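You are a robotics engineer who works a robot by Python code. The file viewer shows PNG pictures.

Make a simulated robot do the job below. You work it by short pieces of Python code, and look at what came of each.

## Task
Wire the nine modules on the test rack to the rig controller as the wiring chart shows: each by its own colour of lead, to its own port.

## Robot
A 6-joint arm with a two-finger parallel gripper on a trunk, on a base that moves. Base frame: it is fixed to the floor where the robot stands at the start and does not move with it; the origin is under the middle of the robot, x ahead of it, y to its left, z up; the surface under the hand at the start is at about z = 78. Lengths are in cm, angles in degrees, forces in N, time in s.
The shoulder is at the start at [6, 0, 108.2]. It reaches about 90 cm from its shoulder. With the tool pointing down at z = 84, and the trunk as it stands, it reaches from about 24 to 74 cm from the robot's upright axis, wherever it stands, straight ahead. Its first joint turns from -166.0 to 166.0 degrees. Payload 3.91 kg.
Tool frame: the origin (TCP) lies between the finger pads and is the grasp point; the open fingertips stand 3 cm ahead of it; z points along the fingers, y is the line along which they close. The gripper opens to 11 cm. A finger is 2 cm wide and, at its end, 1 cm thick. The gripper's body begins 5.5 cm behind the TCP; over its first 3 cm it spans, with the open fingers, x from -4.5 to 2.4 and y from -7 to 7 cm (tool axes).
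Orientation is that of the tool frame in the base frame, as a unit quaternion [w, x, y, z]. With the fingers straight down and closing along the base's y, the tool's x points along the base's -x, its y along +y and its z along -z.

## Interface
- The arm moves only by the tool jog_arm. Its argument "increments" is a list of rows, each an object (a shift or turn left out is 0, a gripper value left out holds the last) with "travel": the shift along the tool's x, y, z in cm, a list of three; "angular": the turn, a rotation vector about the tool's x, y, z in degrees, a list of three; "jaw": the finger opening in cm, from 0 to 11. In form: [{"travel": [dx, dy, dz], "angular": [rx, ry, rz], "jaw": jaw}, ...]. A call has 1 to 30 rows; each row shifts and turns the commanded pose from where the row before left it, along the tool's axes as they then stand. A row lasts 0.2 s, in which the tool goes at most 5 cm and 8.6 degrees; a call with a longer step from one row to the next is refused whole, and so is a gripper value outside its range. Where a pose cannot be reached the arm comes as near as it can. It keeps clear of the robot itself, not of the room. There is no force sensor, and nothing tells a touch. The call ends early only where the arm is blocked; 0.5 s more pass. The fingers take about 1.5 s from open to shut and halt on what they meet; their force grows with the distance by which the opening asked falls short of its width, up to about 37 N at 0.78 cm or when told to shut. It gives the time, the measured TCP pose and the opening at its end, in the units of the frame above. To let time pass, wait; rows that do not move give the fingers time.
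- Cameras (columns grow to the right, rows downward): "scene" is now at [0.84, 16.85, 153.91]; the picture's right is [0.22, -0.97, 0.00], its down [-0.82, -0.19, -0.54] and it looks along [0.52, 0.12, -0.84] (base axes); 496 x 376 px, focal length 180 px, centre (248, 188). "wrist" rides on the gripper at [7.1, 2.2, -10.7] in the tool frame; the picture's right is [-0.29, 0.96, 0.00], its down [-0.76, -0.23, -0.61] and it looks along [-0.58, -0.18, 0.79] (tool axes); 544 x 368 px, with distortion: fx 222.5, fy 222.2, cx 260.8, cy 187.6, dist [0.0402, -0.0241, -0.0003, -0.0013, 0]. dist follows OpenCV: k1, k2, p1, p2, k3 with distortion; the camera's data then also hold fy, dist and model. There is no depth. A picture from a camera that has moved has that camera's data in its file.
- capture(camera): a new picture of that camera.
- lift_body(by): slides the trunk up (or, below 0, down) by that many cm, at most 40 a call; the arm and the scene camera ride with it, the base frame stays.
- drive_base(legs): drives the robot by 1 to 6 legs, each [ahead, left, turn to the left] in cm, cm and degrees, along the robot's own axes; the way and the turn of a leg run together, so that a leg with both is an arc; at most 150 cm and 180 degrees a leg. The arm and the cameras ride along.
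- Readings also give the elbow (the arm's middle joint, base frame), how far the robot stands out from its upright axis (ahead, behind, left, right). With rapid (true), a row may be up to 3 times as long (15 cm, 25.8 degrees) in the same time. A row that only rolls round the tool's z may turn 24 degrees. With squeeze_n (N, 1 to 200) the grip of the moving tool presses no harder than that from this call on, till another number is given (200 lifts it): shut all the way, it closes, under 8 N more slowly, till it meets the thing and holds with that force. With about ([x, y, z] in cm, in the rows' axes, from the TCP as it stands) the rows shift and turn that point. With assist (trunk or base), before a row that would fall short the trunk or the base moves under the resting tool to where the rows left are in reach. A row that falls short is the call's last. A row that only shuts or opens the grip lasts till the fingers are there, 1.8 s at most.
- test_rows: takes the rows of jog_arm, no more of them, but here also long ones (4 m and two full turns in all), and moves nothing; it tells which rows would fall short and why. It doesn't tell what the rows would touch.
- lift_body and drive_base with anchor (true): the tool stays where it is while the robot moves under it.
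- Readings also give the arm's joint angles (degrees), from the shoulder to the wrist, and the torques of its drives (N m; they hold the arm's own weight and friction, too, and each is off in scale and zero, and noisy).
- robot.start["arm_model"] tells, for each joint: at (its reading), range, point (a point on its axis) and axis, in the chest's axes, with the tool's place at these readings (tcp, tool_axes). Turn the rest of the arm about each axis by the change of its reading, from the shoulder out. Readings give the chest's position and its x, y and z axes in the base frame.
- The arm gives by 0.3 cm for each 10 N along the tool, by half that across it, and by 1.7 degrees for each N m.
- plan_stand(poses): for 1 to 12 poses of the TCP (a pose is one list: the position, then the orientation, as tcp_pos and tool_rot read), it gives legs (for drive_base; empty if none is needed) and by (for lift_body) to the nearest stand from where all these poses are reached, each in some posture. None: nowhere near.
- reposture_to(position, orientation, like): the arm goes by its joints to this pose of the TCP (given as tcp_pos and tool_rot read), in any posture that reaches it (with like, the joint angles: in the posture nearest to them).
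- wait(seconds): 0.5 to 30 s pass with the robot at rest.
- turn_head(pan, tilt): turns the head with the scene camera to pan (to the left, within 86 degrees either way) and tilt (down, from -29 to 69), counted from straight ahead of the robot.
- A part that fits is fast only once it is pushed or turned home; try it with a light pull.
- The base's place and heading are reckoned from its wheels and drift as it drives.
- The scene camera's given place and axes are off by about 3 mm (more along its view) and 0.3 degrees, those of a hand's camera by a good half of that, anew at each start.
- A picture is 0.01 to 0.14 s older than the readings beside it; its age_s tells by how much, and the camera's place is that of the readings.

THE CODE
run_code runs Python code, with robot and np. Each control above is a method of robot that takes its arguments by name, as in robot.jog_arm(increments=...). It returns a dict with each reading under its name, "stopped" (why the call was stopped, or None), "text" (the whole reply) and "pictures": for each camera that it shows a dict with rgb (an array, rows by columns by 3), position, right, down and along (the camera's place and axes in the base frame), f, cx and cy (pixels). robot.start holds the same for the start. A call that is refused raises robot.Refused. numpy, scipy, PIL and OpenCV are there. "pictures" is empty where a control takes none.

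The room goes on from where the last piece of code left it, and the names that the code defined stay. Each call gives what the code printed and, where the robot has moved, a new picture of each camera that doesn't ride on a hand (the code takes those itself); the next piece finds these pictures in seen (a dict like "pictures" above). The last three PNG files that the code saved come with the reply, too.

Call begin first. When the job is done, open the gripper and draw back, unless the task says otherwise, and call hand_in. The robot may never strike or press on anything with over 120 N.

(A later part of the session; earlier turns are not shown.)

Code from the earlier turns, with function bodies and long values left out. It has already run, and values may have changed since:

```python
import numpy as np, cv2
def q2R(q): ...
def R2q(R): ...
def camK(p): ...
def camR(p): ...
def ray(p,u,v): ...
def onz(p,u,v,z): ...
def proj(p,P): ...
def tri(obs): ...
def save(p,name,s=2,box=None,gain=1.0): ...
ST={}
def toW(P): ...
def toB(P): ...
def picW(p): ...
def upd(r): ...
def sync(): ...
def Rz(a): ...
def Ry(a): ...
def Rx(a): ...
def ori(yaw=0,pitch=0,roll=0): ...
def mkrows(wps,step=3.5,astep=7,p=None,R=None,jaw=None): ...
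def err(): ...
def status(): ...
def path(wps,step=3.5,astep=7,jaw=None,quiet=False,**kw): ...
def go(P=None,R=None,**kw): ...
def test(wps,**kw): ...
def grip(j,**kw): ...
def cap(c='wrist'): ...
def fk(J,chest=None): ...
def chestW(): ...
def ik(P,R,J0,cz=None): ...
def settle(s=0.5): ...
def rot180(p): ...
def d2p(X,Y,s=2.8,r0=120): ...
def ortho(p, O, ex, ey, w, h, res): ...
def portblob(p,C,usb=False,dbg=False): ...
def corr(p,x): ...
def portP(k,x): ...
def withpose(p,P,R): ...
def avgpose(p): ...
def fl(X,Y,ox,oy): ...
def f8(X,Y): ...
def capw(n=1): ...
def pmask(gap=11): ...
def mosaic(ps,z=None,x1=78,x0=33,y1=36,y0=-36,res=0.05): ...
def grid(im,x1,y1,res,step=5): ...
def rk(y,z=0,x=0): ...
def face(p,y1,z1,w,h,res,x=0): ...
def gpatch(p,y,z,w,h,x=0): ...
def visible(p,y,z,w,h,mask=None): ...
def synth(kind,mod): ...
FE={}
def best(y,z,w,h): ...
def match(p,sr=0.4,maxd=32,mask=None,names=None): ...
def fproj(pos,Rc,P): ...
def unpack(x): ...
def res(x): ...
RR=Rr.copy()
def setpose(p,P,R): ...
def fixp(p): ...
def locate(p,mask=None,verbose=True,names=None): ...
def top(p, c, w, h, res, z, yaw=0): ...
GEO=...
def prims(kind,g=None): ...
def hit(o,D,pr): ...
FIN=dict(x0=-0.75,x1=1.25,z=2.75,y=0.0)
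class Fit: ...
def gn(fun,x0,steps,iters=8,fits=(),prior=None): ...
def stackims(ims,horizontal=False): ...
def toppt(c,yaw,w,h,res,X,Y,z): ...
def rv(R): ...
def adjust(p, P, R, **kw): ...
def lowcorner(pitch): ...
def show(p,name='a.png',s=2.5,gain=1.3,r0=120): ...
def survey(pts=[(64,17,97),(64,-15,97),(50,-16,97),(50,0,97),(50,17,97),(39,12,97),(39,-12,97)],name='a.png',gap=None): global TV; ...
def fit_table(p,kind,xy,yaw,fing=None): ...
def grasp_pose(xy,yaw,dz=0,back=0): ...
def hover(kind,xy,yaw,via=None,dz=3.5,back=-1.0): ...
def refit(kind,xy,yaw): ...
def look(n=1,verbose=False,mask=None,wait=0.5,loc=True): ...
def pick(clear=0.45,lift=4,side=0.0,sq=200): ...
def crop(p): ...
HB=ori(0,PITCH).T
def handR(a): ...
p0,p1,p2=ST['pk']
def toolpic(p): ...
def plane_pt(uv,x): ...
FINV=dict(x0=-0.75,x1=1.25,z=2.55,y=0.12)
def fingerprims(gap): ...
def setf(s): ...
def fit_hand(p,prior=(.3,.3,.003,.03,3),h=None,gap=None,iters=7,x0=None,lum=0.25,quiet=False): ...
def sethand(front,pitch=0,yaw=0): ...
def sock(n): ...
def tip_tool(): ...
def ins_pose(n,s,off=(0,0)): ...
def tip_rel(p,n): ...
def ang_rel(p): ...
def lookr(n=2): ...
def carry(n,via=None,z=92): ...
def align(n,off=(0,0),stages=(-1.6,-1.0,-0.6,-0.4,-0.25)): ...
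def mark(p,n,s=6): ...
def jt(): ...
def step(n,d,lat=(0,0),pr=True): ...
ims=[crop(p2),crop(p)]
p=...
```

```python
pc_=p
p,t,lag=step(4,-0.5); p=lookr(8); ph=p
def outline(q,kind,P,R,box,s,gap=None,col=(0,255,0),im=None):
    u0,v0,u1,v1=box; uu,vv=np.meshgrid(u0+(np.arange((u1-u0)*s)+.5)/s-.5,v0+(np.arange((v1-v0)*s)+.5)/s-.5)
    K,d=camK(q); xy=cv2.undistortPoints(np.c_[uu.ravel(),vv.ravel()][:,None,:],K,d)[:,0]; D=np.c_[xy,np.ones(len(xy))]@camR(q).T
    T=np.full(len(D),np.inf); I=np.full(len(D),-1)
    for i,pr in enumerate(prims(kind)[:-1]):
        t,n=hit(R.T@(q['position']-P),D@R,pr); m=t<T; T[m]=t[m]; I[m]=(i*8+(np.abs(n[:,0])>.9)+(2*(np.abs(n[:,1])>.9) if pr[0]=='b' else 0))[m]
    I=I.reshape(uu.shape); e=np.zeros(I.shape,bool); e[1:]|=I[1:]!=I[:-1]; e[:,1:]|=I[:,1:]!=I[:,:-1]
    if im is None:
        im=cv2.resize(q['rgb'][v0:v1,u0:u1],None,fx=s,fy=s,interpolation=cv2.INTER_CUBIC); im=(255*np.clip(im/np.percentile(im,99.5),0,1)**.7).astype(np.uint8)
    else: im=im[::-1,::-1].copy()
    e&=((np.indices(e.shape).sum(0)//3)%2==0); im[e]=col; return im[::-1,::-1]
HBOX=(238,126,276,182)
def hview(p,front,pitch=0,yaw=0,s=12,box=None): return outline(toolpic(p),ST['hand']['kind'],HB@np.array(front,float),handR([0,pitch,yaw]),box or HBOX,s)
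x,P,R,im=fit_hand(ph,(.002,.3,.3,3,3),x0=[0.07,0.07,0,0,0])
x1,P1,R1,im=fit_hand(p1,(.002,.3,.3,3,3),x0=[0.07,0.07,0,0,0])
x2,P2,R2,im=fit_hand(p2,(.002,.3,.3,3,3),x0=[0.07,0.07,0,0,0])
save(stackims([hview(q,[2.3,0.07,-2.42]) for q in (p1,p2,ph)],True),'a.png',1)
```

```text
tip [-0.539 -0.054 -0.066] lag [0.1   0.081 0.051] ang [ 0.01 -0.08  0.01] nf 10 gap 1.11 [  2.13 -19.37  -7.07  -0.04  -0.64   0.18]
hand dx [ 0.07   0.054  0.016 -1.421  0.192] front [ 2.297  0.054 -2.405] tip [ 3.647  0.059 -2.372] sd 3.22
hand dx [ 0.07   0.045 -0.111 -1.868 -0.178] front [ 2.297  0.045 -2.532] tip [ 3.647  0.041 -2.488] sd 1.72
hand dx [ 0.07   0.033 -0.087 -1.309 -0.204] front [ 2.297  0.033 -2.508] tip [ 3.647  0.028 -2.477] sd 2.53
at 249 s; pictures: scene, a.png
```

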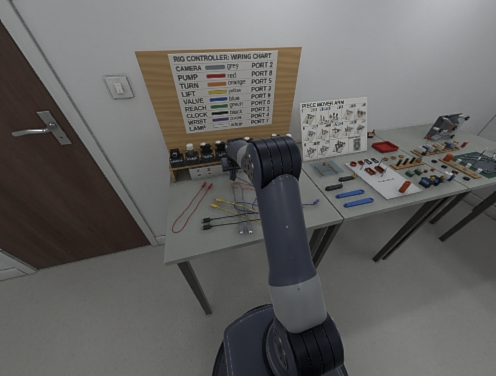

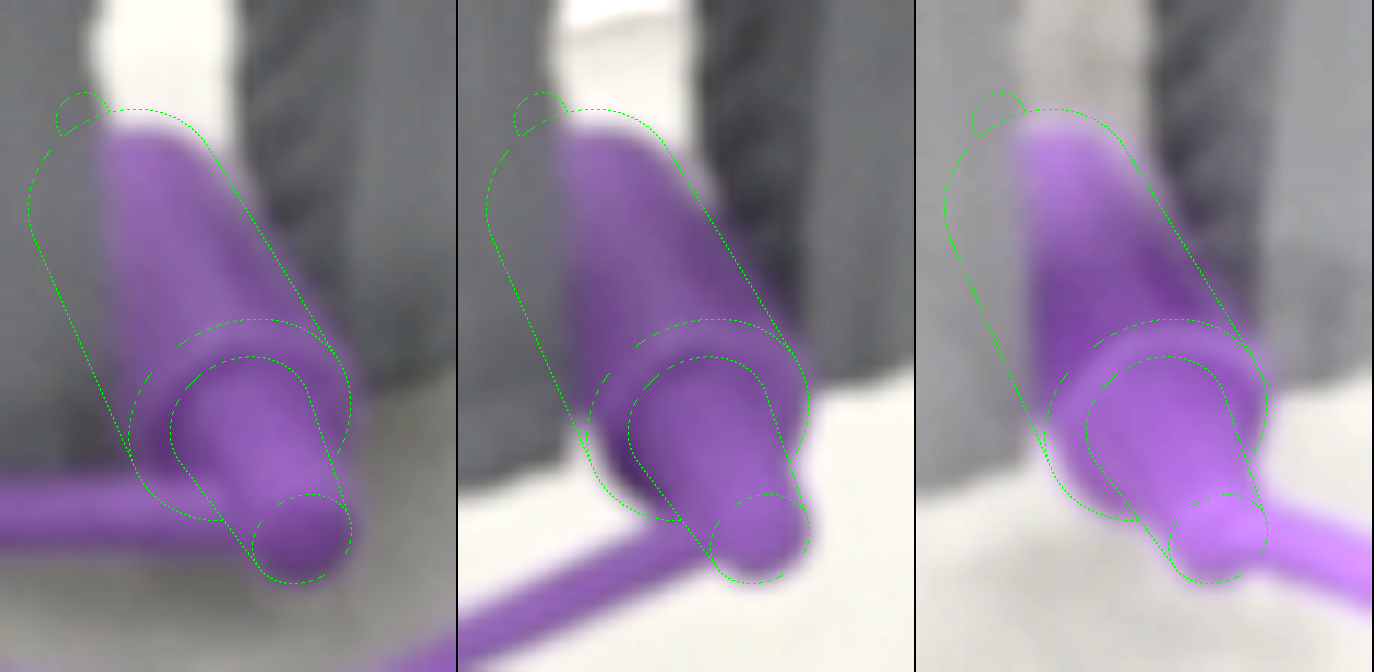

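```python
sethand([2.3,0.06,-2.45])
p,t,lag=step(4,-0.6); ST['base']=RR.T@(ST['cp']-p['tcp'])
print('zero'); 
for i in range(3): step(4,0)
print('small x')
for i in range(6): step(4,0.08)
print('small z')
for i in range(4): step(4,0,(0,0.04))
print('small y')
for i in range(4): step(4,0,(0.04,0))
print('back')
for i in range(4): step(4,0,(-0.04,-0.04))
```

```text
tip [-0.824 -0.005 -0.034] lag [-0.014  0.022 -0.009] ang [-0.   -0.11 -0.  ] nf 10 gap 1.11 [  1.8  -18.81  -7.04  -0.05  -0.68   0.19]
zero
tip [-0.822 -0.006 -0.036] lag [-0.002  0.     0.002] ang [-0.  -0.1 -0. ] nf 10 gap 1.11 [  1.66 -18.94  -6.93  -0.04  -0.67   0.18]
tip [-0.823 -0.005 -0.036] lag [-0.001  0.     0.001] ang [-0.   -0.11 -0.  ] nf 10 gap 1.11 [  1.67 -18.84  -6.99  -0.01  -0.67   0.16]
tip [-0.823 -0.006 -0.037] lag [-0.001  0.001  0.002] ang [-0.   -0.11 -0.  ] nf 10 gap 1.11 [  1.69 -19.07  -6.66  -0.11  -0.69   0.14]
small x
tip [-0.775 -0.047 -0.024] lag [ 0.03   0.044 -0.011] ang [ 0.   -0.09  0.02] nf 10 gap 1.11 [  2.19 -18.47  -6.72   0.05  -0.67   0.13]
tip [-0.672 -0.019 -0.039] lag [0.006 0.013 0.001] ang [-0.01 -0.05 -0.01] nf 9 gap 1.11 [  2.02 -18.59  -6.88   0.01  -0.69   0.15]
tip [-0.527 -0.049 -0.042] lag [-0.058  0.044  0.006] ang [ 0.   -0.08  0.  ] nf 10 gap 1.11 [  1.7  -18.77  -6.76  -0.04  -0.75   0.15]
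tip [-0.528 -0.048 -0.039] lag [0.023 0.043 0.003] ang [-0.   -0.08  0.  ] nf 10 gap 1.11 [  1.77 -18.88  -7.04  -0.03  -0.72   0.2 ]
tip [-0.439 -0.006 -0.041] lag [0.016 0.001 0.008] ang [-0.   -0.12  0.  ] nf 11 gap 1.11 [  1.78 -19.14  -7.03  -0.03  -0.71   0.17]
tip [-0.375 -0.062 -0.044] lag [0.031 0.056 0.008] ang [-0.   -0.09 -0.01] nf 10 gap 1.11 [  1.74 -19.51  -6.61  -0.04  -0.66   0.16]
small z
tip [-0.376 -0.062 -0.041] lag [0.032 0.056 0.046] ang [-0.01 -0.09 -0.01] nf 10 gap 1.11 [  1.7  -18.82  -7.01  -0.08  -0.67   0.16]
tip [-0.377 -0.062 -0.042] lag [0.032 0.057 0.086] ang [-0.   -0.09 -0.  ] nf 10 gap 1.11 [  1.84 -18.9   -6.73  -0.05  -0.66   0.14]
tip [-0.329  0.019  0.032] lag [-0.014 -0.024  0.054] ang [-0.01 -0.11 -0.  ] nf 11 gap 1.11 [  1.62 -19.06  -6.5   -0.04  -0.66   0.2 ]
tip [-0.329  0.017  0.03 ] lag [-0.015 -0.023  0.096] ang [-0.   -0.11 -0.  ] nf 11 gap 1.11 [  1.81 -19.03  -6.87  -0.02  -0.68   0.13]
small y
tip [-0.329  0.018  0.03 ] lag [-0.015  0.017  0.096] ang [-0.  -0.1 -0. ] nf 11 gap 1.11 [  2.08 -19.31  -6.9   -0.08  -0.69   0.14]
tip [-0.329  0.017  0.03 ] lag [-0.015  0.057  0.095] ang [-0.  -0.1 -0. ] nf 11 gap 1.11 [  2.04 -18.82  -6.53  -0.08  -0.67   0.16]
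tip [-0.329  0.017  0.03 ] lag [-0.014  0.097  0.096] ang [-0.   -0.11 -0.  ] nf 11 gap 1.11 [  1.61 -19.01  -6.83  -0.04  -0.77   0.14]
tip [-0.337  0.115  0.135] lag [-0.007  0.039 -0.01 ] ang [-0.01 -0.1  -0.01] nf 11 gap 1.11 [  1.59 -18.8   -6.73  -0.06  -0.7    0.19]
back
tip [-0.374  0.077  0.025] lag [0.031 0.038 0.061] ang [-0.   -0.11  0.01] nf 11 gap 1.11 [  1.71 -18.67  -6.89  -0.03  -0.77   0.17]
tip [-0.308  0.022  0.027] lag [-0.035  0.053  0.019] ang [-0.   -0.12  0.  ] nf 11 gap 1.11 [  1.91 -19.12  -6.76  -0.02  -0.68   0.17]
tip [-0.344 -0.007 -0.08 ] lag [0.    0.042 0.085] ang [-0.  -0.1 -0. ] nf 11 gap 1.11 [  1.97 -18.91  -7.02  -0.06  -0.69   0.15]
tip [-0.342 -0.005 -0.075] lag [-0.002 -0.     0.041] ang [-0.   -0.11  0.  ] nf 11 gap 1.11 [  1.92 -19.05  -6.88  -0.05  -0.7    0.15]
at 269 s; pictures: scene
```

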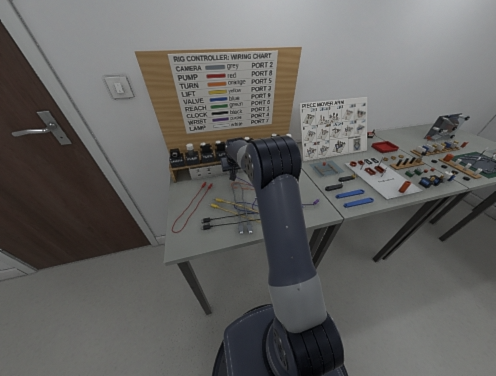

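```python
def moveto(n,s_,off,pr=False,usebase=True):
    # command from the mean offset between commanded and actual pose
    p=ST['last']; t=tip_rel(p,n); cur=RR.T@(ST['cp']-p['tcp'])-ST['base']+t
    d=np.array([s_,off[0],off[1]])-cur
    return step(n,d[0],d[1:],pr=pr)
ST['base']=ST['base']+np.array([0,0.035,0.035])
LOG=[]
def probe(n,off,s_=0.15):
    p,t0,l0=moveto(n,-0.3,off); j0=jt()
    p,t,lag=moveto(n,s_,off); j=jt()-j0
    print('off',off,'tip',t.round(3),'lag',lag.round(2),'ang',ang_rel(p).round(2),'dJ',j.round(2)); LOG.append((off,t,lag,j)); return p,t,lag,j
for off in [(0,-0.08),(0,0.1),(0.1,0),(-0.1,0),(0,-0.18)]:
    p,t,lag,j=probe(4,off)
    if abs(j[4])<0.3 and t[0]>0.08: print('in?'); break
save(hview(p,[2.3,0.06,-2.45]),'a.png',1)
```

```text
off (0, -0.08) tip [ 0.012  0.034 -0.022] lag [ 0.14 -0.03 -0.06] ang [ 0.02 -0.06  0.03] dJ [ 0.5   1.01 -0.84  0.06 -0.55 -0.06]
off (0, 0.1) tip [ 0.044 -0.006  0.047] lag [0.1  0.01 0.05] ang [ 0.04 -0.07  0.07] dJ [ 0.62 -0.49 -0.09 -0.11 -0.25  0.01]
off (0.1, 0) tip [ 0.026  0.095 -0.004] lag [ 0.11 -0.   -0.01] ang [-0.04  0.1  -0.05] dJ [-0.95  0.49 -0.55  0.02 -0.35  0.09]
off (-0.1, 0) tip [ 0.023 -0.033  0.017] lag [ 0.12 -0.06 -0.03] ang [-0.01  0.25  0.02] dJ [ 0.39  0.49 -0.03 -0.09 -0.53 -0.03]
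off (0, -0.18) tip [-0.051  0.054 -0.22 ] lag [ 0.18 -0.06  0.02] ang [-0.12  0.47 -0.11] dJ [-0.51  0.25 -1.47  0.09 -1.04 -0.07]
at 280 s; pictures: scene, a.png
```

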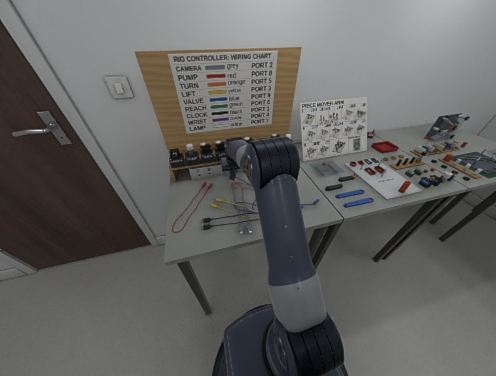

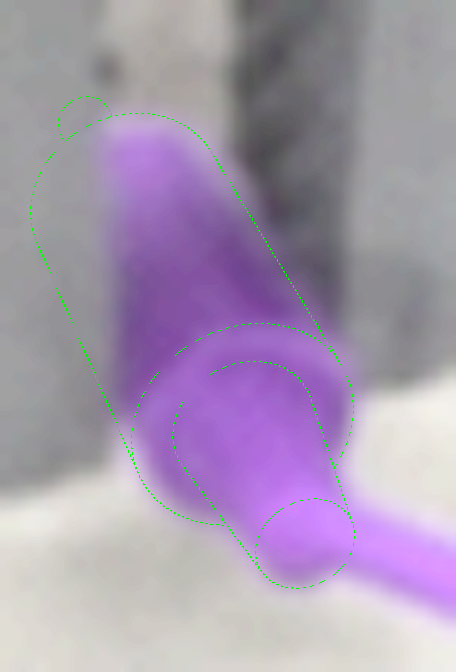

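```python
off=(0.04,0.015)
moveto(4,-0.3,off); j0=jt()
for s_ in (0.1,0.25,0.4,0.55,0.7):
    p,t,lag=moveto(4,s_,off); j=jt()-j0
    print(s_,'tip',t.round(3),'lag',lag.round(2),'ang',ang_rel(p).round(2),'dJ',j.round(2),ST['gap'])
    if lag[0]>0.35: break
save(hview(p,[2.3,0.06,-2.45]),'a.png',1)
```

```text
0.1 tip [-0.041  0.106 -0.085] lag [ 0.13 -0.07  0.08] ang [-0.08  0.31 -0.05] dJ [-0.14  0.7  -0.82  0.1  -0.56  0.04] 1.11
0.25 tip [ 0.035  0.083 -0.019] lag [ 0.21 -0.05  0.02] ang [-0.13  0.51 -0.11] dJ [-1.05  0.89 -1.38  0.12 -1.4  -0.02] 1.11
0.4 tip [0.344 0.063 0.103] lag [ 0.07 -0.03 -0.06] ang [-0.16  0.09 -0.17] dJ [-1.36  1.08  0.11  0.26 -0.3  -0.07] 1.11
0.55 tip [0.464 0.056 0.107] lag [ 0.09 -0.01 -0.09] ang [-0.09  0.08 -0.06] dJ [-0.2   1.24  0.44  0.11 -0.28 -0.02] 1.11
0.7 tip [0.642 0.054 0.109] lag [ 0.07 -0.03 -0.08] ang [-0.19 -0.15 -0.18] dJ [-0.25  1.62  0.91  0.14  0.   -0.08] 1.11
at 286 s; pictures: scene, a.png
```

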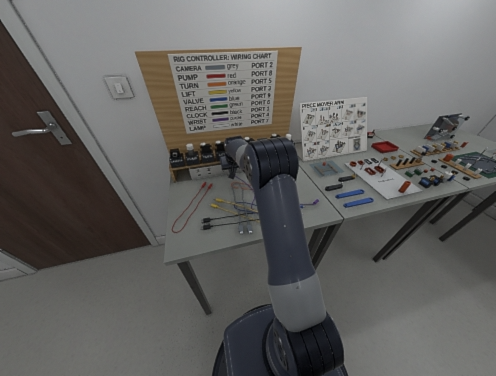

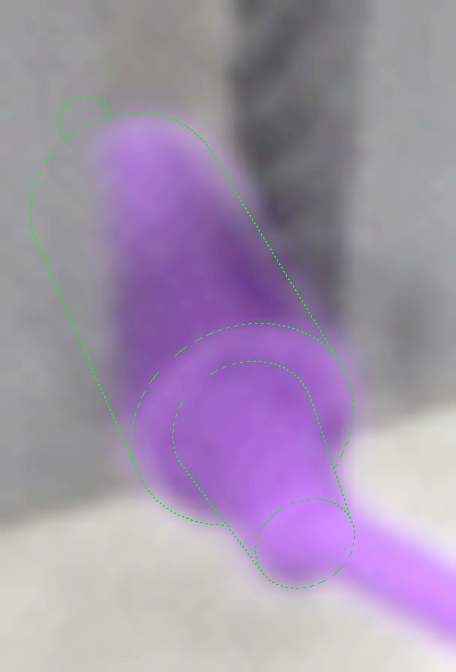

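```python
off=(0.055,0.107)
for s_ in (0.9,1.1,1.25,1.4,1.55,1.7,1.85):
    p,t,lag=moveto(4,s_,off); j=jt()-j0
    print(s_,'tip',t.round(3),'lag',lag.round(2),'ang',ang_rel(p).round(2),'dJ',j.round(2),ST['gap'])
    if lag[0]>0.42: break
save(hview(p,[2.3,0.06,-2.45]),'a.png',1); show(p,'b.png')
```

```text
0.9 tip [0.742 0.057 0.112] lag [ 0.14 -0.01 -0.03] ang [-0.23  0.25 -0.26] dJ [-1.02  0.73 -1.03  0.24 -0.84 -0.02] 1.11
1.1 tip [0.836 0.055 0.113] lag [ 0.26  0.   -0.02] ang [-0.22  0.41 -0.22] dJ [-0.79  0.84 -1.8   0.18 -1.46 -0.05] 1.11
1.25 tip [0.893 0.057 0.111] lag [ 0.35 -0.   -0.01] ang [-0.23  0.56 -0.22] dJ [-0.86  0.76 -2.21  0.15 -1.71 -0.07] 1.11
1.4 tip [1.114 0.057 0.11 ] lag [ 0.29 -0.01  0.  ] ang [-0.26  0.45 -0.32] dJ [-1.69  0.89 -1.02  0.37 -1.26 -0.01] 1.11
1.55 tip [1.245 0.055 0.11 ] lag [ 0.31  0.01 -0.  ] ang [-0.23  0.41 -0.22] dJ [-0.76  1.11 -1.71  0.2  -1.24 -0.01] 1.11
1.7 tip [1.307 0.056 0.106] lag [ 0.39 -0.   -0.01] ang [-0.24  0.57 -0.2 ] dJ [-0.52  0.78 -2.52  0.19 -1.72 -0.04] 1.11
1.85 tip [1.304 0.054 0.103] lag [ 0.53 -0.   -0.01] ang [-0.28  0.86 -0.21] dJ [-1.15  0.37 -4.5   0.28 -2.96  0.  ] 1.11
at 292 s; pictures: scene, a.png, b.png
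```

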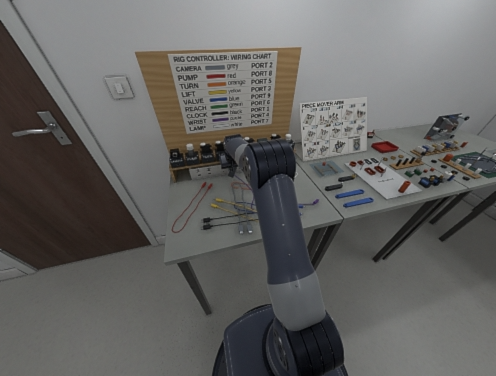

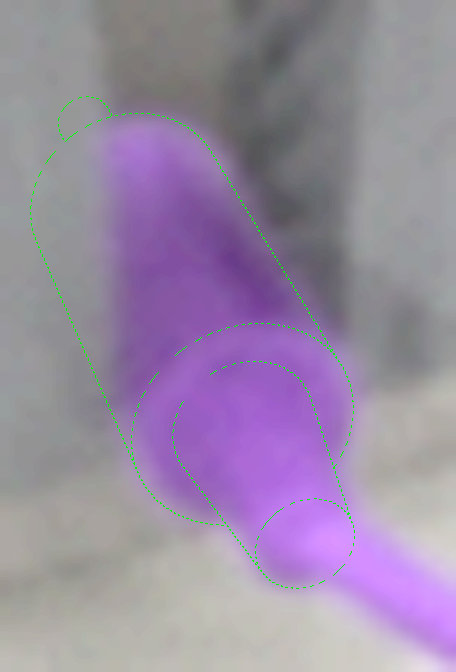

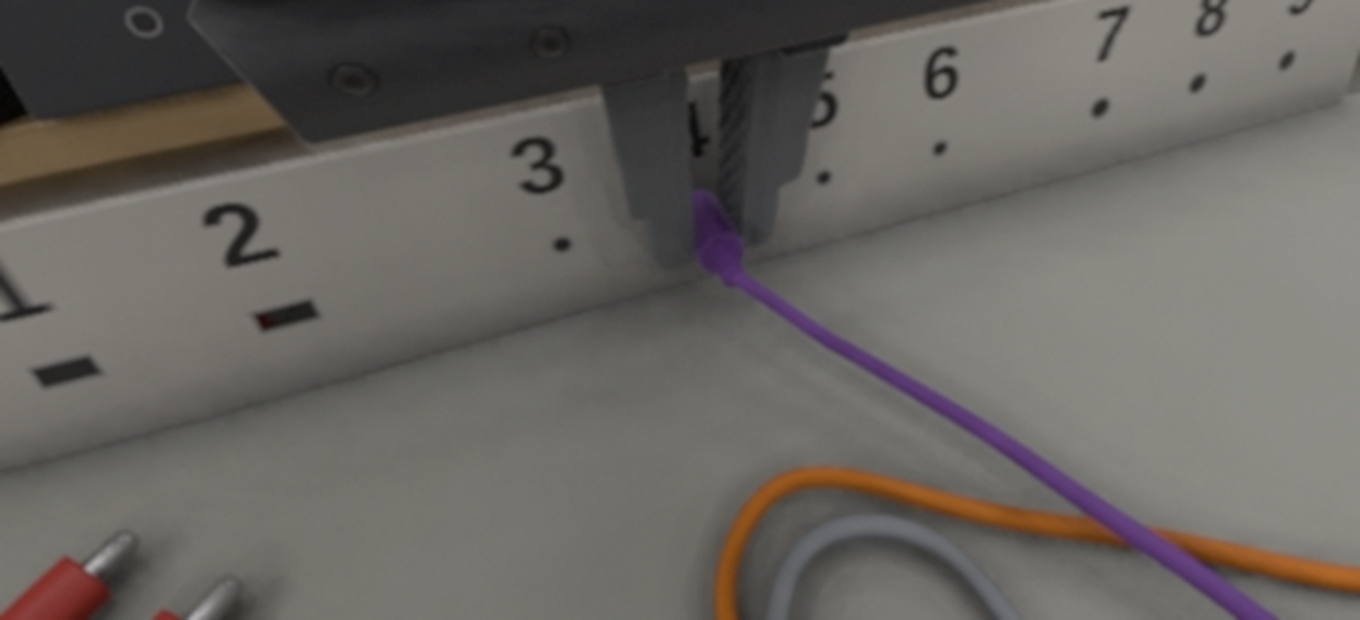

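```python
for s_ in (1.3,1.15,1.7,1.35):
    p,t,lag=moveto(4,s_,off); j=jt()-j0
    print(s_,'tip',t.round(3),'lag',lag.round(2),'ang',ang_rel(p).round(2),'dJ',j.round(2),ST['gap'])
def release(n,extra=0.8):
    g=GEO[ST['hand']['kind']]; grip(2*g.get('w',g['r'])+extra); settle()
    go(ST['cp']+[-0.5,0,0.8],quiet=True); go(ST['cp']+[-2.5,0,3.5],quiet=True,step=1.5)
def inspect(n,kind,name='a.png'):
    S=sock(n); go([S[0]-7.0,S[1]-2,S[2]+5.5],ori(0,25),jaw=7,quiet=True); p=look(3)
    g=GEO[kind]; P=S.copy()
    f=Fit(p,kind,P,RR,margin=4,sig=1.15)
    uv=proj(p,[P+[1,0,1],P+[-4,0,-1],P+[-2,1.5,0],P+[-2,-1.5,0]]); b=(*np.maximum(uv.min(0).astype(int)-4,0),*(uv.max(0).astype(int)+4))
    o=outline(p,kind,P,RR,b,8)
    w=cv2.resize(p['rgb'][::-1,::-1][130:],None,fx=1.8,fy=1.8,interpolation=cv2.INTER_CUBIC); w=(255*(w/255.)**(1/1.3)).astype(np.uint8)
    save(stackims([w,o],True),name,1); return p
release(4); p=inspect(4,'jack')
```

```text
1.3 tip [1.302 0.054 0.111] lag [ 0.03 -0.    0.04] ang [-0.27  0.18 -0.28] dJ [-1.65  1.49 -0.52  0.4  -0.44 -0.02] 1.11
1.15 tip [1.304 0.055 0.113] lag [-0.14  0.    0.02] ang [-0.24 -0.25 -0.29] dJ [-1.52  0.78  1.26  0.36  0.71 -0.05] 1.11
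1.7 tip [1.304 0.056 0.105] lag [ 0.36  0.   -0.05] ang [-0.26  0.51 -0.19] dJ [-0.78  0.71 -2.33  0.22 -1.67  0.02] 1.11
1.35 tip [1.306 0.055 0.108] lag [ 0.06 -0.01  0.02] ang [-0.27  0.15 -0.28] dJ [-1.97  0.93 -0.3   0.4  -0.46 -0.03] 1.11
at 300 s; pictures: scene, a.png
```

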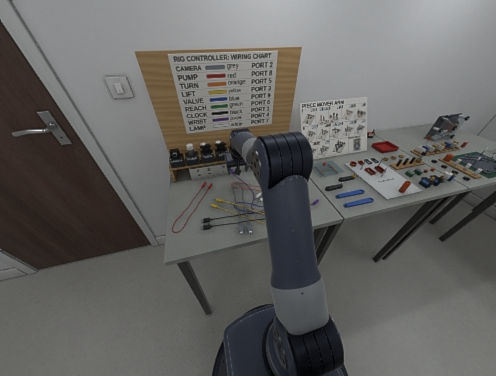

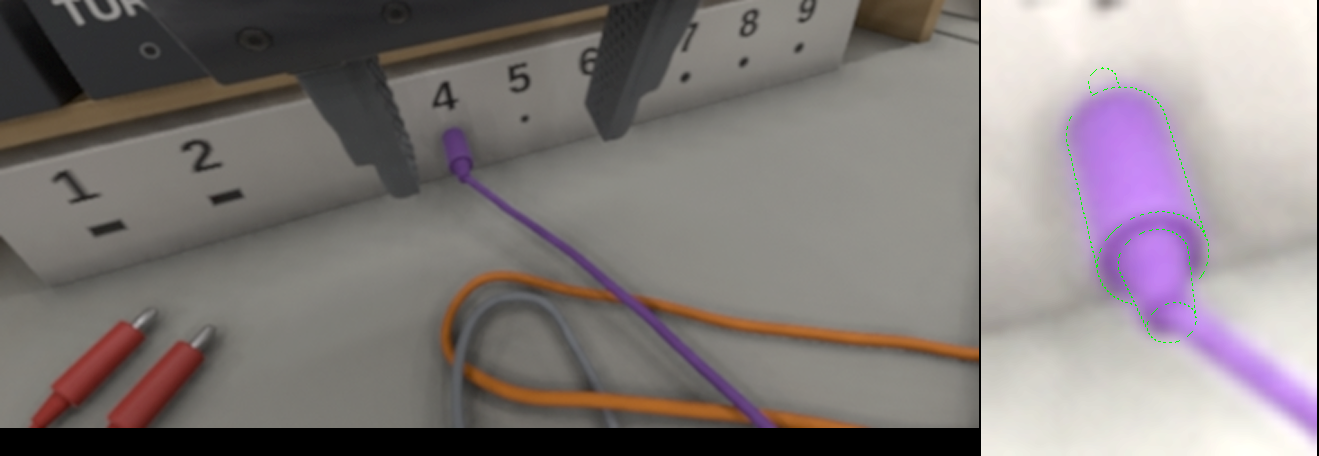

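```python
ZT=77.97; HC=3.12; FIN['y']=0.03
survey([(64,14,97),(64,-12,97),(50,-16,97),(50,0,97),(50,17,97),(39,12,97),(39,-12,97)])
```

```text
at 319 s; pictures: scene, a.png
```

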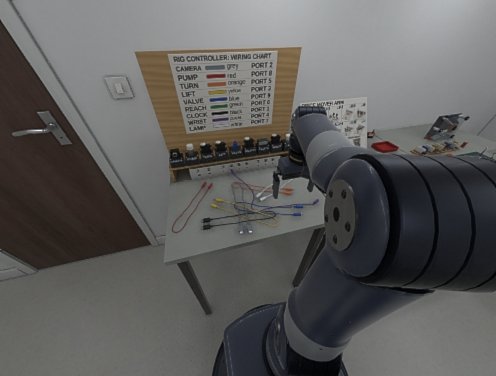

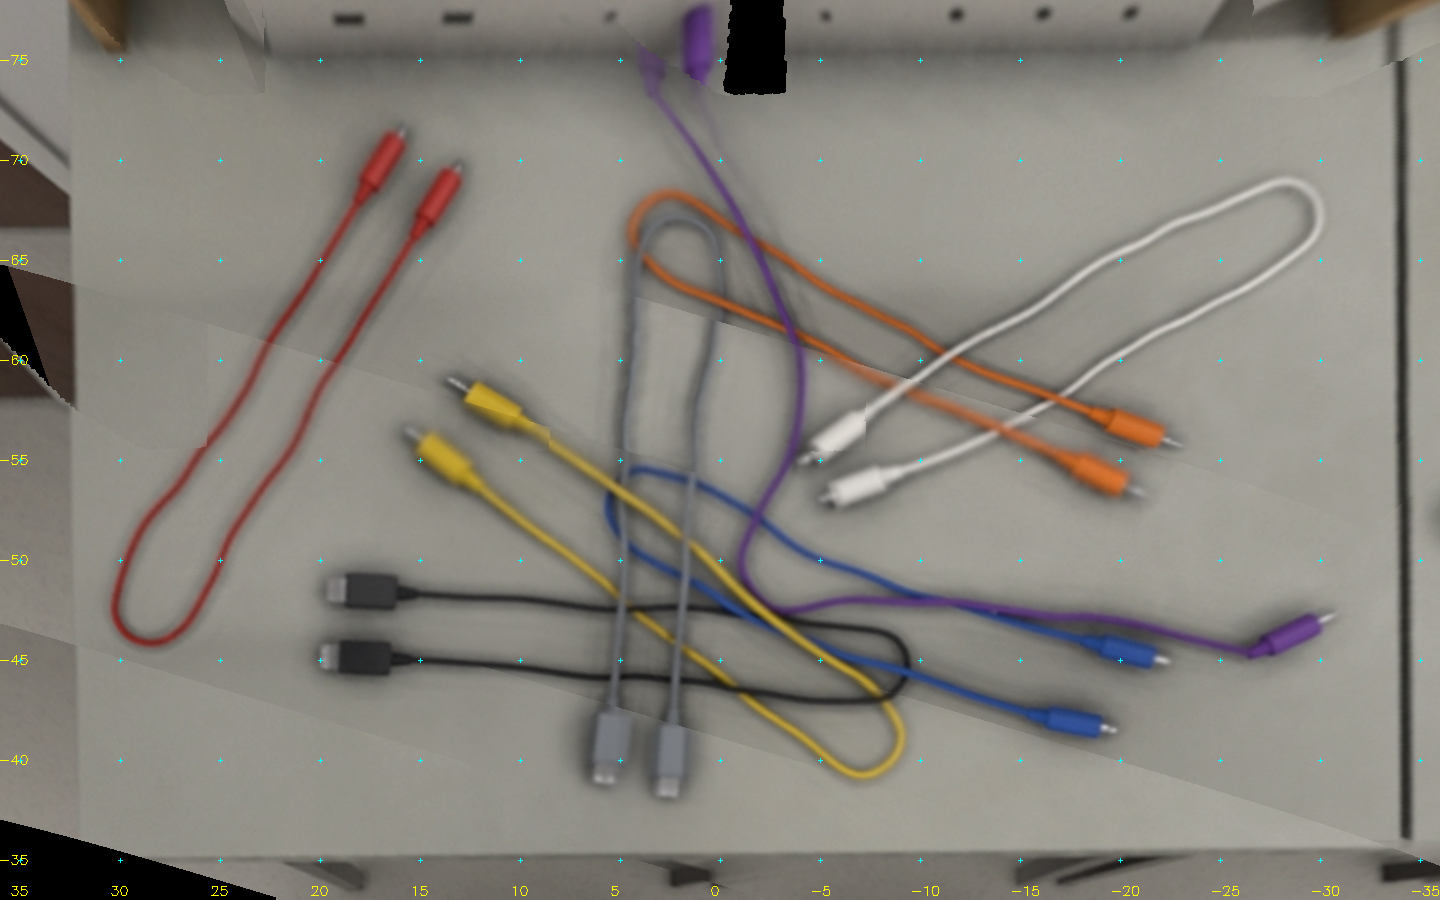

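```python
P,R=grasp_pose((55.6,-4.8),128); print(ik(P,R,[0,40,0,60,30,90,-120]))
test([([52,-8,94],ori(60,15)),(P+[0,0,7],R),(P,R)])
x=hover('dc',(55.6,-4.8),128,via=[([52,-8,94],ori(60,15))])
```

```text
(array([  13.9,   53.8,    0. ,   51.1,   18.1,   99.2, -143.1]), 0.0)
every row is in reach
few features 0
plug [ 55.26  -4.69 126.3 ] sd 7.5 J [13.1, 50.3, 0.0, 51.2, 18.8, 102.0, -141.1]
at 326 s; pictures: scene, a.png
```

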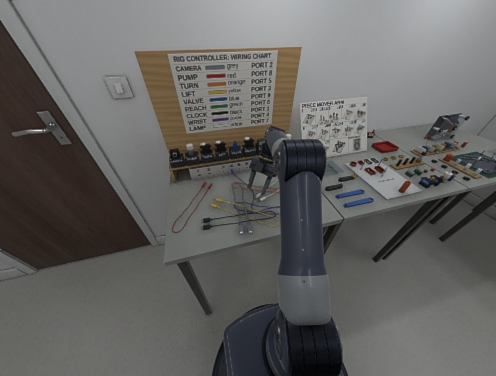

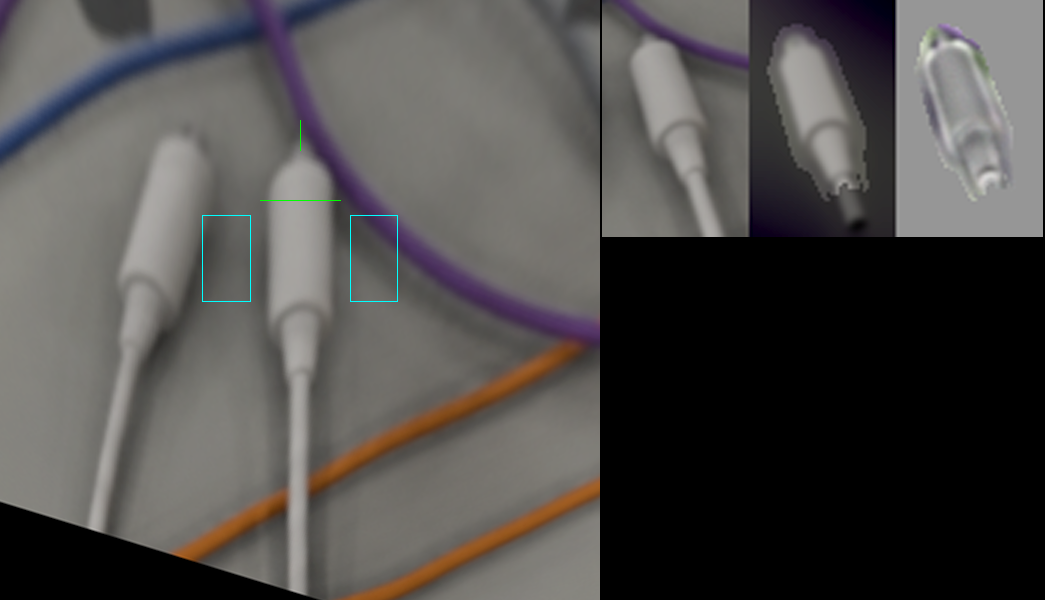

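```python
def handfit(show=True):
    p0,p1,p2=ST['pk']; print('z over contact',[float((q['tcp'][2]-ZT-HC).round(2)) for q in (p0,p1)], 'pred front',(HB.T@ST['hand']['P0']).round(3))
    o=[]
    for q in (p1,p2):
        for pr in ((.3,.3,.003,.03,1),(.3,.3,.003,3,1)):
            o.append(fit_hand(q,pr,lum=1 if ST.get('neutral') else .4))
    fr=HB.T@o[0][1]
    if show: save(stackims([hview(q,fr,ST['hand']['a0'][1],0,s=11,box=(234,124,278,186)) for q in (p0,p1,p2)],True),'b.png',1)
    return o
pick(clear=0.35); ST['neutral']=True; o=handfit()
```

```text
down [ 0.03 -0.19  0.02] [ 0.06 -0.07 -0.13]
gap 1.1
pred [-0.74  0.03  3.41] dpitch 0.21 gap 1.1
z over contact [0.02, 0.05] pred front [ 2.347  0.03  -2.579]
hand dx [-0.213 -0.041  0.001  0.003 -0.337] front [ 2.135 -0.011 -2.578] tip [ 3.055 -0.016 -2.581] sd 7.84
hand dx [-0.174 -0.014  0.001 -0.717  0.323] front [ 2.173  0.016 -2.578] tip [ 3.093  0.021 -2.57 ] sd 7.74
hand dx [-0.223 -0.11   0.001 -0.002 -0.658] front [ 2.125 -0.08  -2.578] tip [ 3.044 -0.091 -2.581] sd 7.56
hand dx [-0.238 -0.11   0.001 -0.767 -0.356] front [ 2.109 -0.08  -2.578] tip [ 3.029 -0.086 -2.569] sd 7.2
at 334 s; pictures: scene, a.png, b.png
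```

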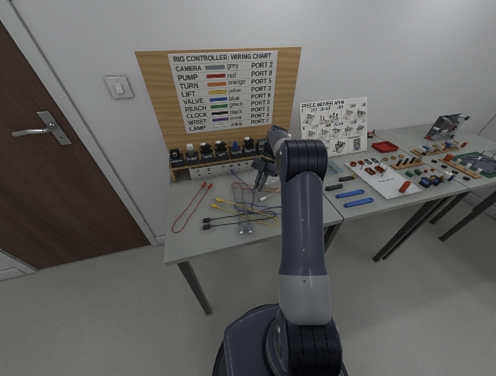

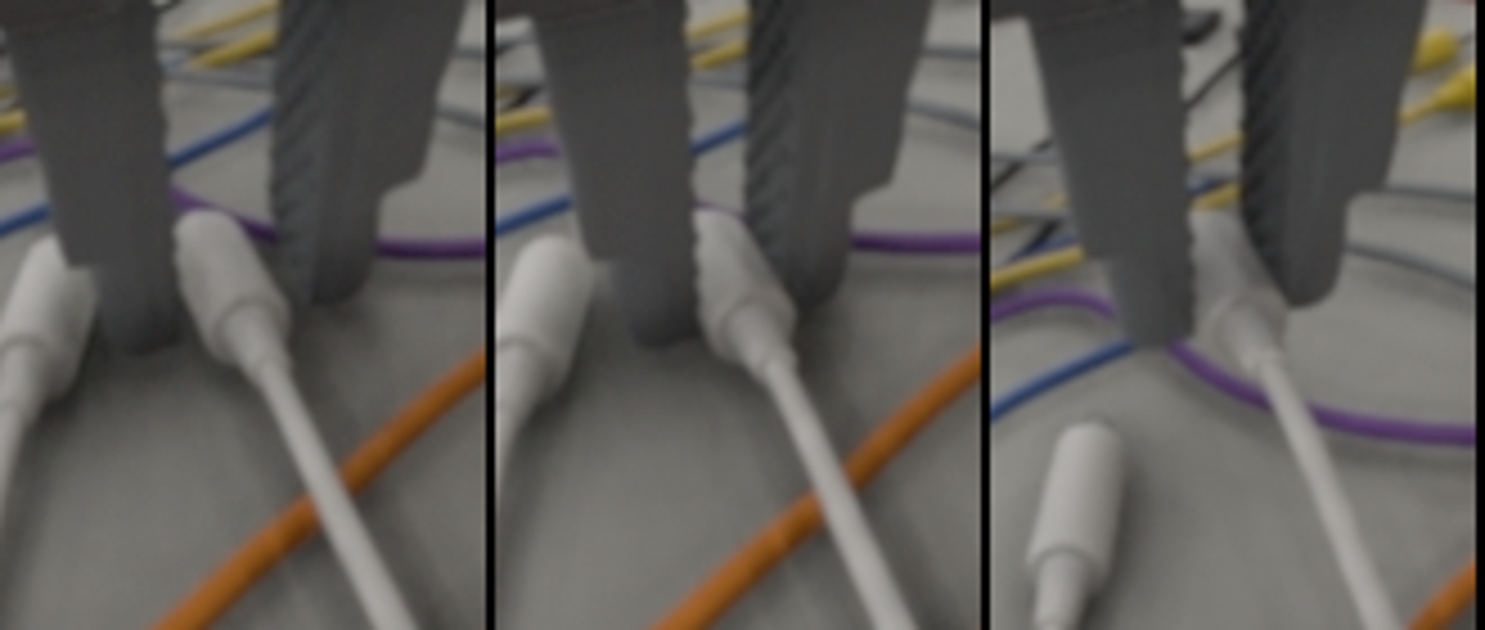

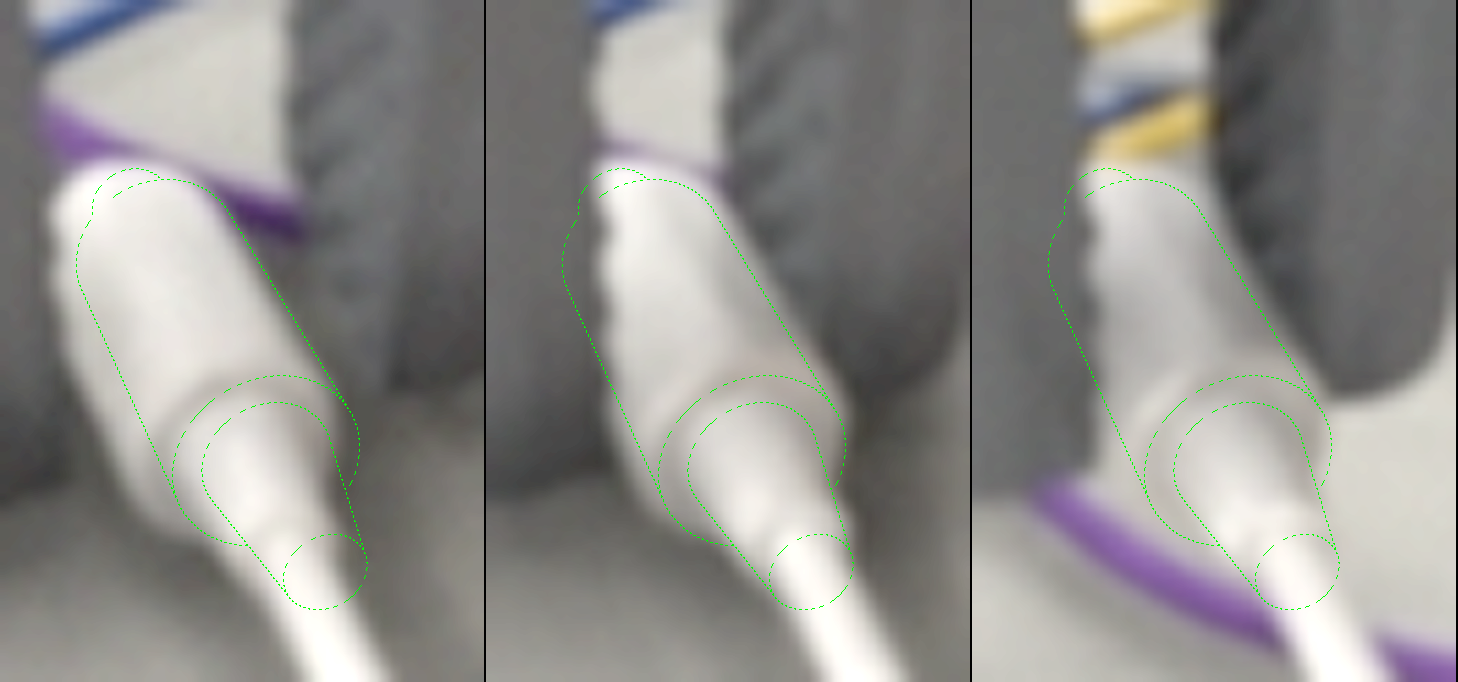

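```python
GEO['dc'].update(r=0.6,L=2.6)
def align(n,off=(0,0),stages=(-1.8,-1.2,-0.8,-0.55,-0.35),pr=True):
    p=lookr(1); bs=[]
    for i,s_ in enumerate(stages):
        P,R=ins_pose(n,s_,off)
        if i<2: adjust(p,P,R,step=0.8)
        else:
            b=np.mean(bs[-3:],0); P=P+R@tip_tool()-p['R']@tip_tool(); go(P+RR@b,quiet=True)
        p=lookr(); 
        if i>=1: bs.append(RR.T@(ST['cp']-p['tcp']))
    if pr: print('tip',tip_rel(p,n).round(3),'ang',ang_rel(p).round(2),'nf',p['nf'],p['sig'].round(3),'scatter',np.std(bs,0).round(3))
    ST['base']=np.mean(bs,0); ST['last']=p; ST['R_ref']=p['R']; ST['j0']=jt(); return p
def moveto(n,s_,off,pr=True):
    tipc=RR.T@(ST['cp']+ST['R_ref']@tip_tool()-sock(n))-ST['base']
    d=np.array([s_,off[0],off[1]])-tipc
    go(ST['cp']+RR@d,quiet=True); p=lookr(2); t=tip_rel(p,n); lag=np.array([s_,off[0],off[1]])-t; j=jt()-ST['j0']; ST['last']=p
    if pr: print(round(s_,2),'tip',t.round(3),'lag',lag.round(2),'ang',ang_rel(p).round(2),'dJ',j[3:5].round(2),'nf',p['nf'],'gap',ST['gap'])
    return p,t,lag,j
def enter(n,off=(0,0),maxlag=0.33):
    for s_ in np.arange(0.05,0.9,0.16):
        p,t,lag,j=moveto(n,s_,off)
        if t[0]>0.36 and lag[0]<0.3: return True,t
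        if lag[0]>maxlag: break
    return False,t
def seat(n,t,maxlag=0.55):
    tl=GEO[ST['hand']['kind']]['tl']; off=t[1:].copy(); s_=t[0]+0.15; last=t[0]
    for i in range(12):
        s_+=0.2; p,t,lag,j=moveto(n,s_,off); off=0.5*(off+t[1:]-0.0)
        if lag[0]>maxlag or (lag[0]>0.45 and t[0]-last<0.03 and t[0]>tl-0.25): break
        last=t[0]
    ST['off']=off; ST['depth']=t[0]; return t
sethand([2.28,0.03,-2.54],0.1)
carry(7,via=[([58,-9,92],ori(60,30))])
p=align(7); pa=p
ok,t=enter(7); print(ok)
if ok: t=seat(7,t)
save(stackims([hview(q,[2.28,0.03,-2.54],s=11,box=(234,124,278,186)) for q in (ST['pk'][2],pa,ST['last'])],True),'b.png',1); show(ST['last'])
```

```text
tip [-0.288 -0.035 -0.013] ang [-0.04 -0.19 -0.  ] nf 4 [0.006 0.006 0.005] scatter [0.042 0.019 0.01 ]
0.05 tip [0.075 0.008 0.021] lag [-0.02 -0.01 -0.02] ang [-0.07 -0.17 -0.05] dJ [ 0.17 -0.03] nf 5 gap 1.1
0.21 tip [0.168 0.008 0.017] lag [ 0.04 -0.01 -0.02] ang [-0.06 -0.13 -0.06] dJ [ 0.18 -0.05] nf 6 gap 1.1
0.37 tip [0.279 0.008 0.019] lag [ 0.09 -0.01 -0.02] ang [-0.04 -0.03 -0.04] dJ [ 0.09 -0.31] nf 6 gap 1.1
0.53 tip [0.317 0.009 0.022] lag [ 0.21 -0.01 -0.02] ang [-0.06  0.07 -0.07] dJ [ 0.29 -0.54] nf 6 gap 1.1
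0.69 tip [0.463 0.009 0.022] lag [ 0.23 -0.01 -0.02] ang [-0.07  0.38 -0.12] dJ [ 0.35 -0.88] nf 6 gap 1.1
True
0.81 tip [0.479 0.011 0.021] lag [ 0.33 -0.    0.  ] ang [-0.08  0.48 -0.13] dJ [ 0.42 -1.1 ] nf 6 gap 1.1
1.01 tip [0.543 0.013 0.021] lag [ 0.47 -0.   -0.  ] ang [-0.06  0.62 -0.12] dJ [ 0.39 -1.45] nf 6 gap 1.1
1.21 tip [0.836 0.016 0.023] lag [ 0.38 -0.   -0.  ] ang [-0.03  0.5  -0.12] dJ [ 0.21 -1.27] nf 6 gap 1.1
1.41 tip [0.892 0.015 0.02 ] lag [ 0.52 -0.    0.  ] ang [-0.04  0.69 -0.09] dJ [ 0.31 -2.  ] nf 7 gap 1.1
1.61 tip [0.891 0.017 0.018] lag [ 0.72 -0.    0.  ] ang [-0.05  0.88 -0.1 ] dJ [ 0.39 -2.78] nf 7 gap 1.1
at 356 s; pictures: scene, b.png, a.png
```

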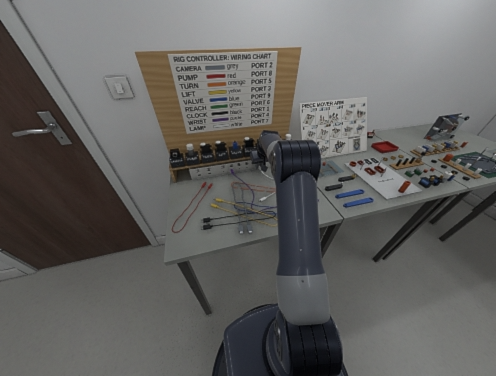

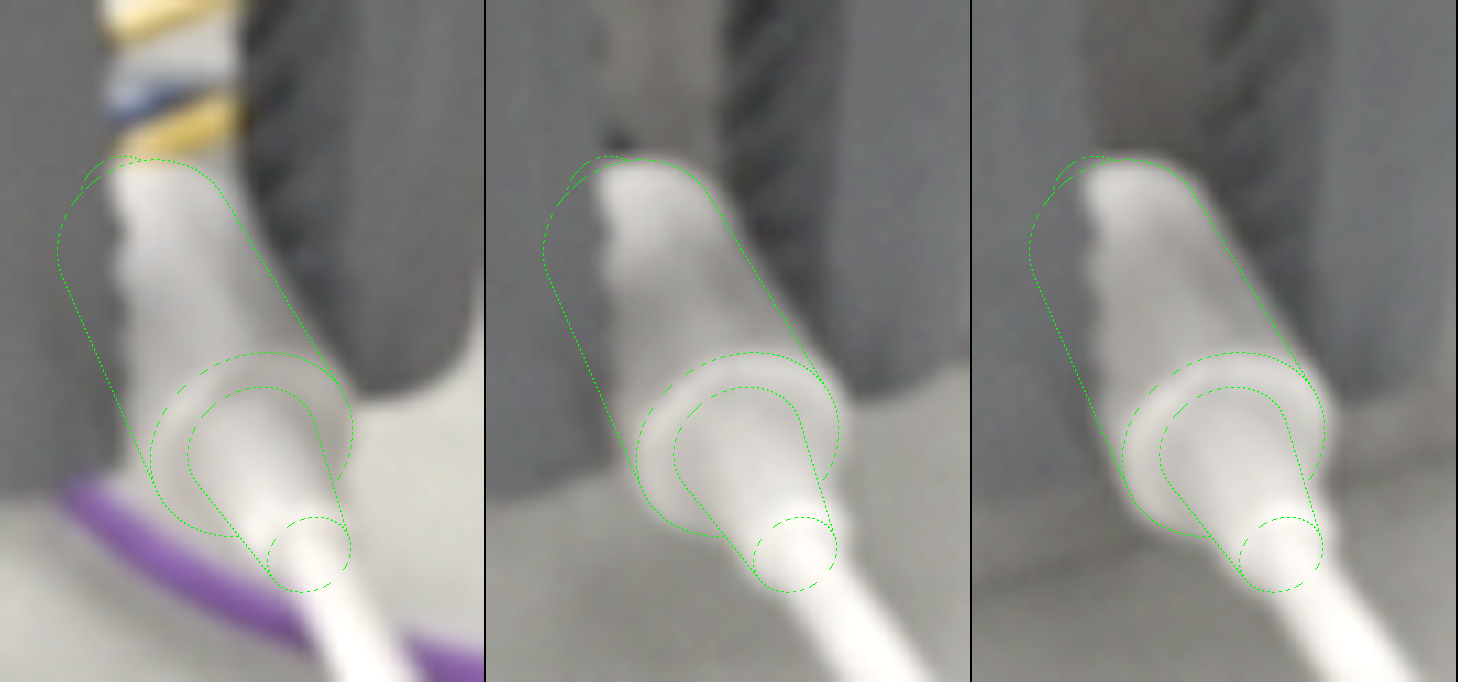

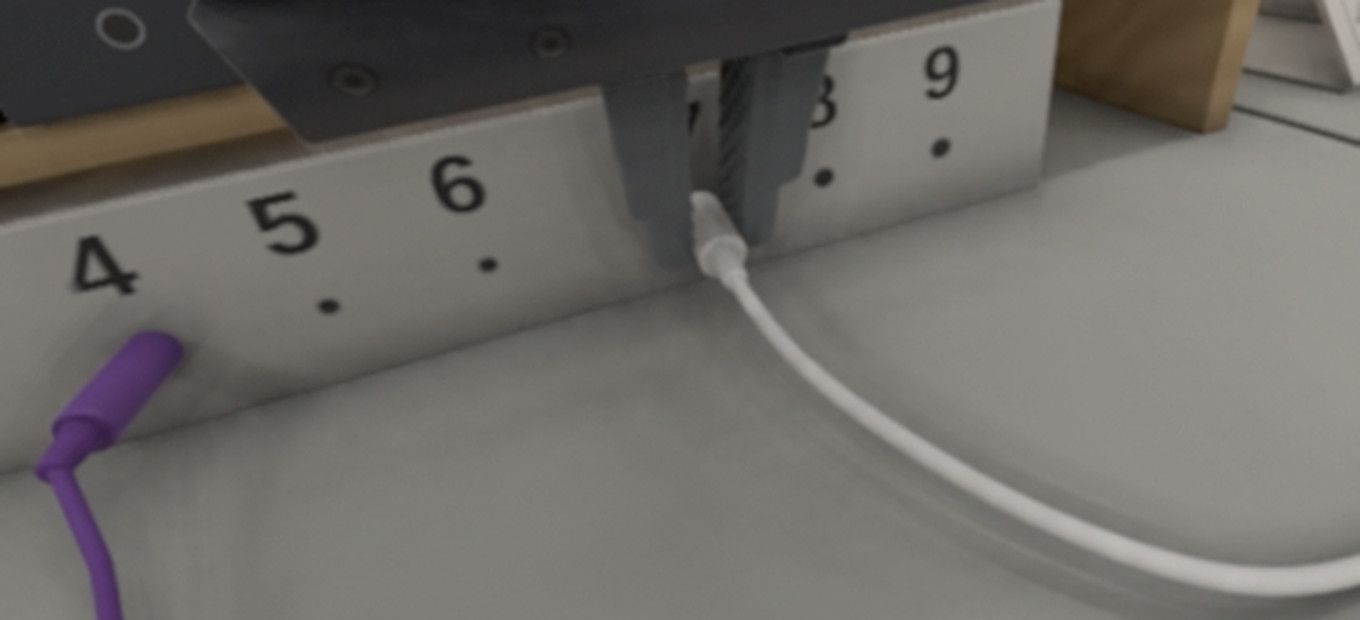

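```python
def finish(n,pull=True):
    d=ST['depth']; off=ST['off']
    if pull:
        moveto(n,d-0.12,off); moveto(n,d+0.35,off)
    moveto(n,d+0.02,off); release(n)
finish(7); p=inspect(7,'dc','b.png')
survey([(64,-12,97),(52,-16,97),(52,0,97)])
```

```text
0.77 tip [0.893 0.012 0.027] lag [-0.12  0.   -0.01] ang [-0.03 -0.21 -0.04] dJ [-0.18  0.89] nf 7 gap 1.1
1.24 tip [0.894 0.014 0.021] lag [ 0.35  0.   -0.  ] ang [-0.03  0.43 -0.04] dJ [ 0.11 -1.06] nf 7 gap 1.1
0.91 tip [0.895 0.015 0.025] lag [ 0.02  0.   -0.01] ang [-0.09 -0.07 -0.13] dJ [0.05 0.32] nf 7 gap 1.1
at 370 s; pictures: scene, b.png, a.png
```

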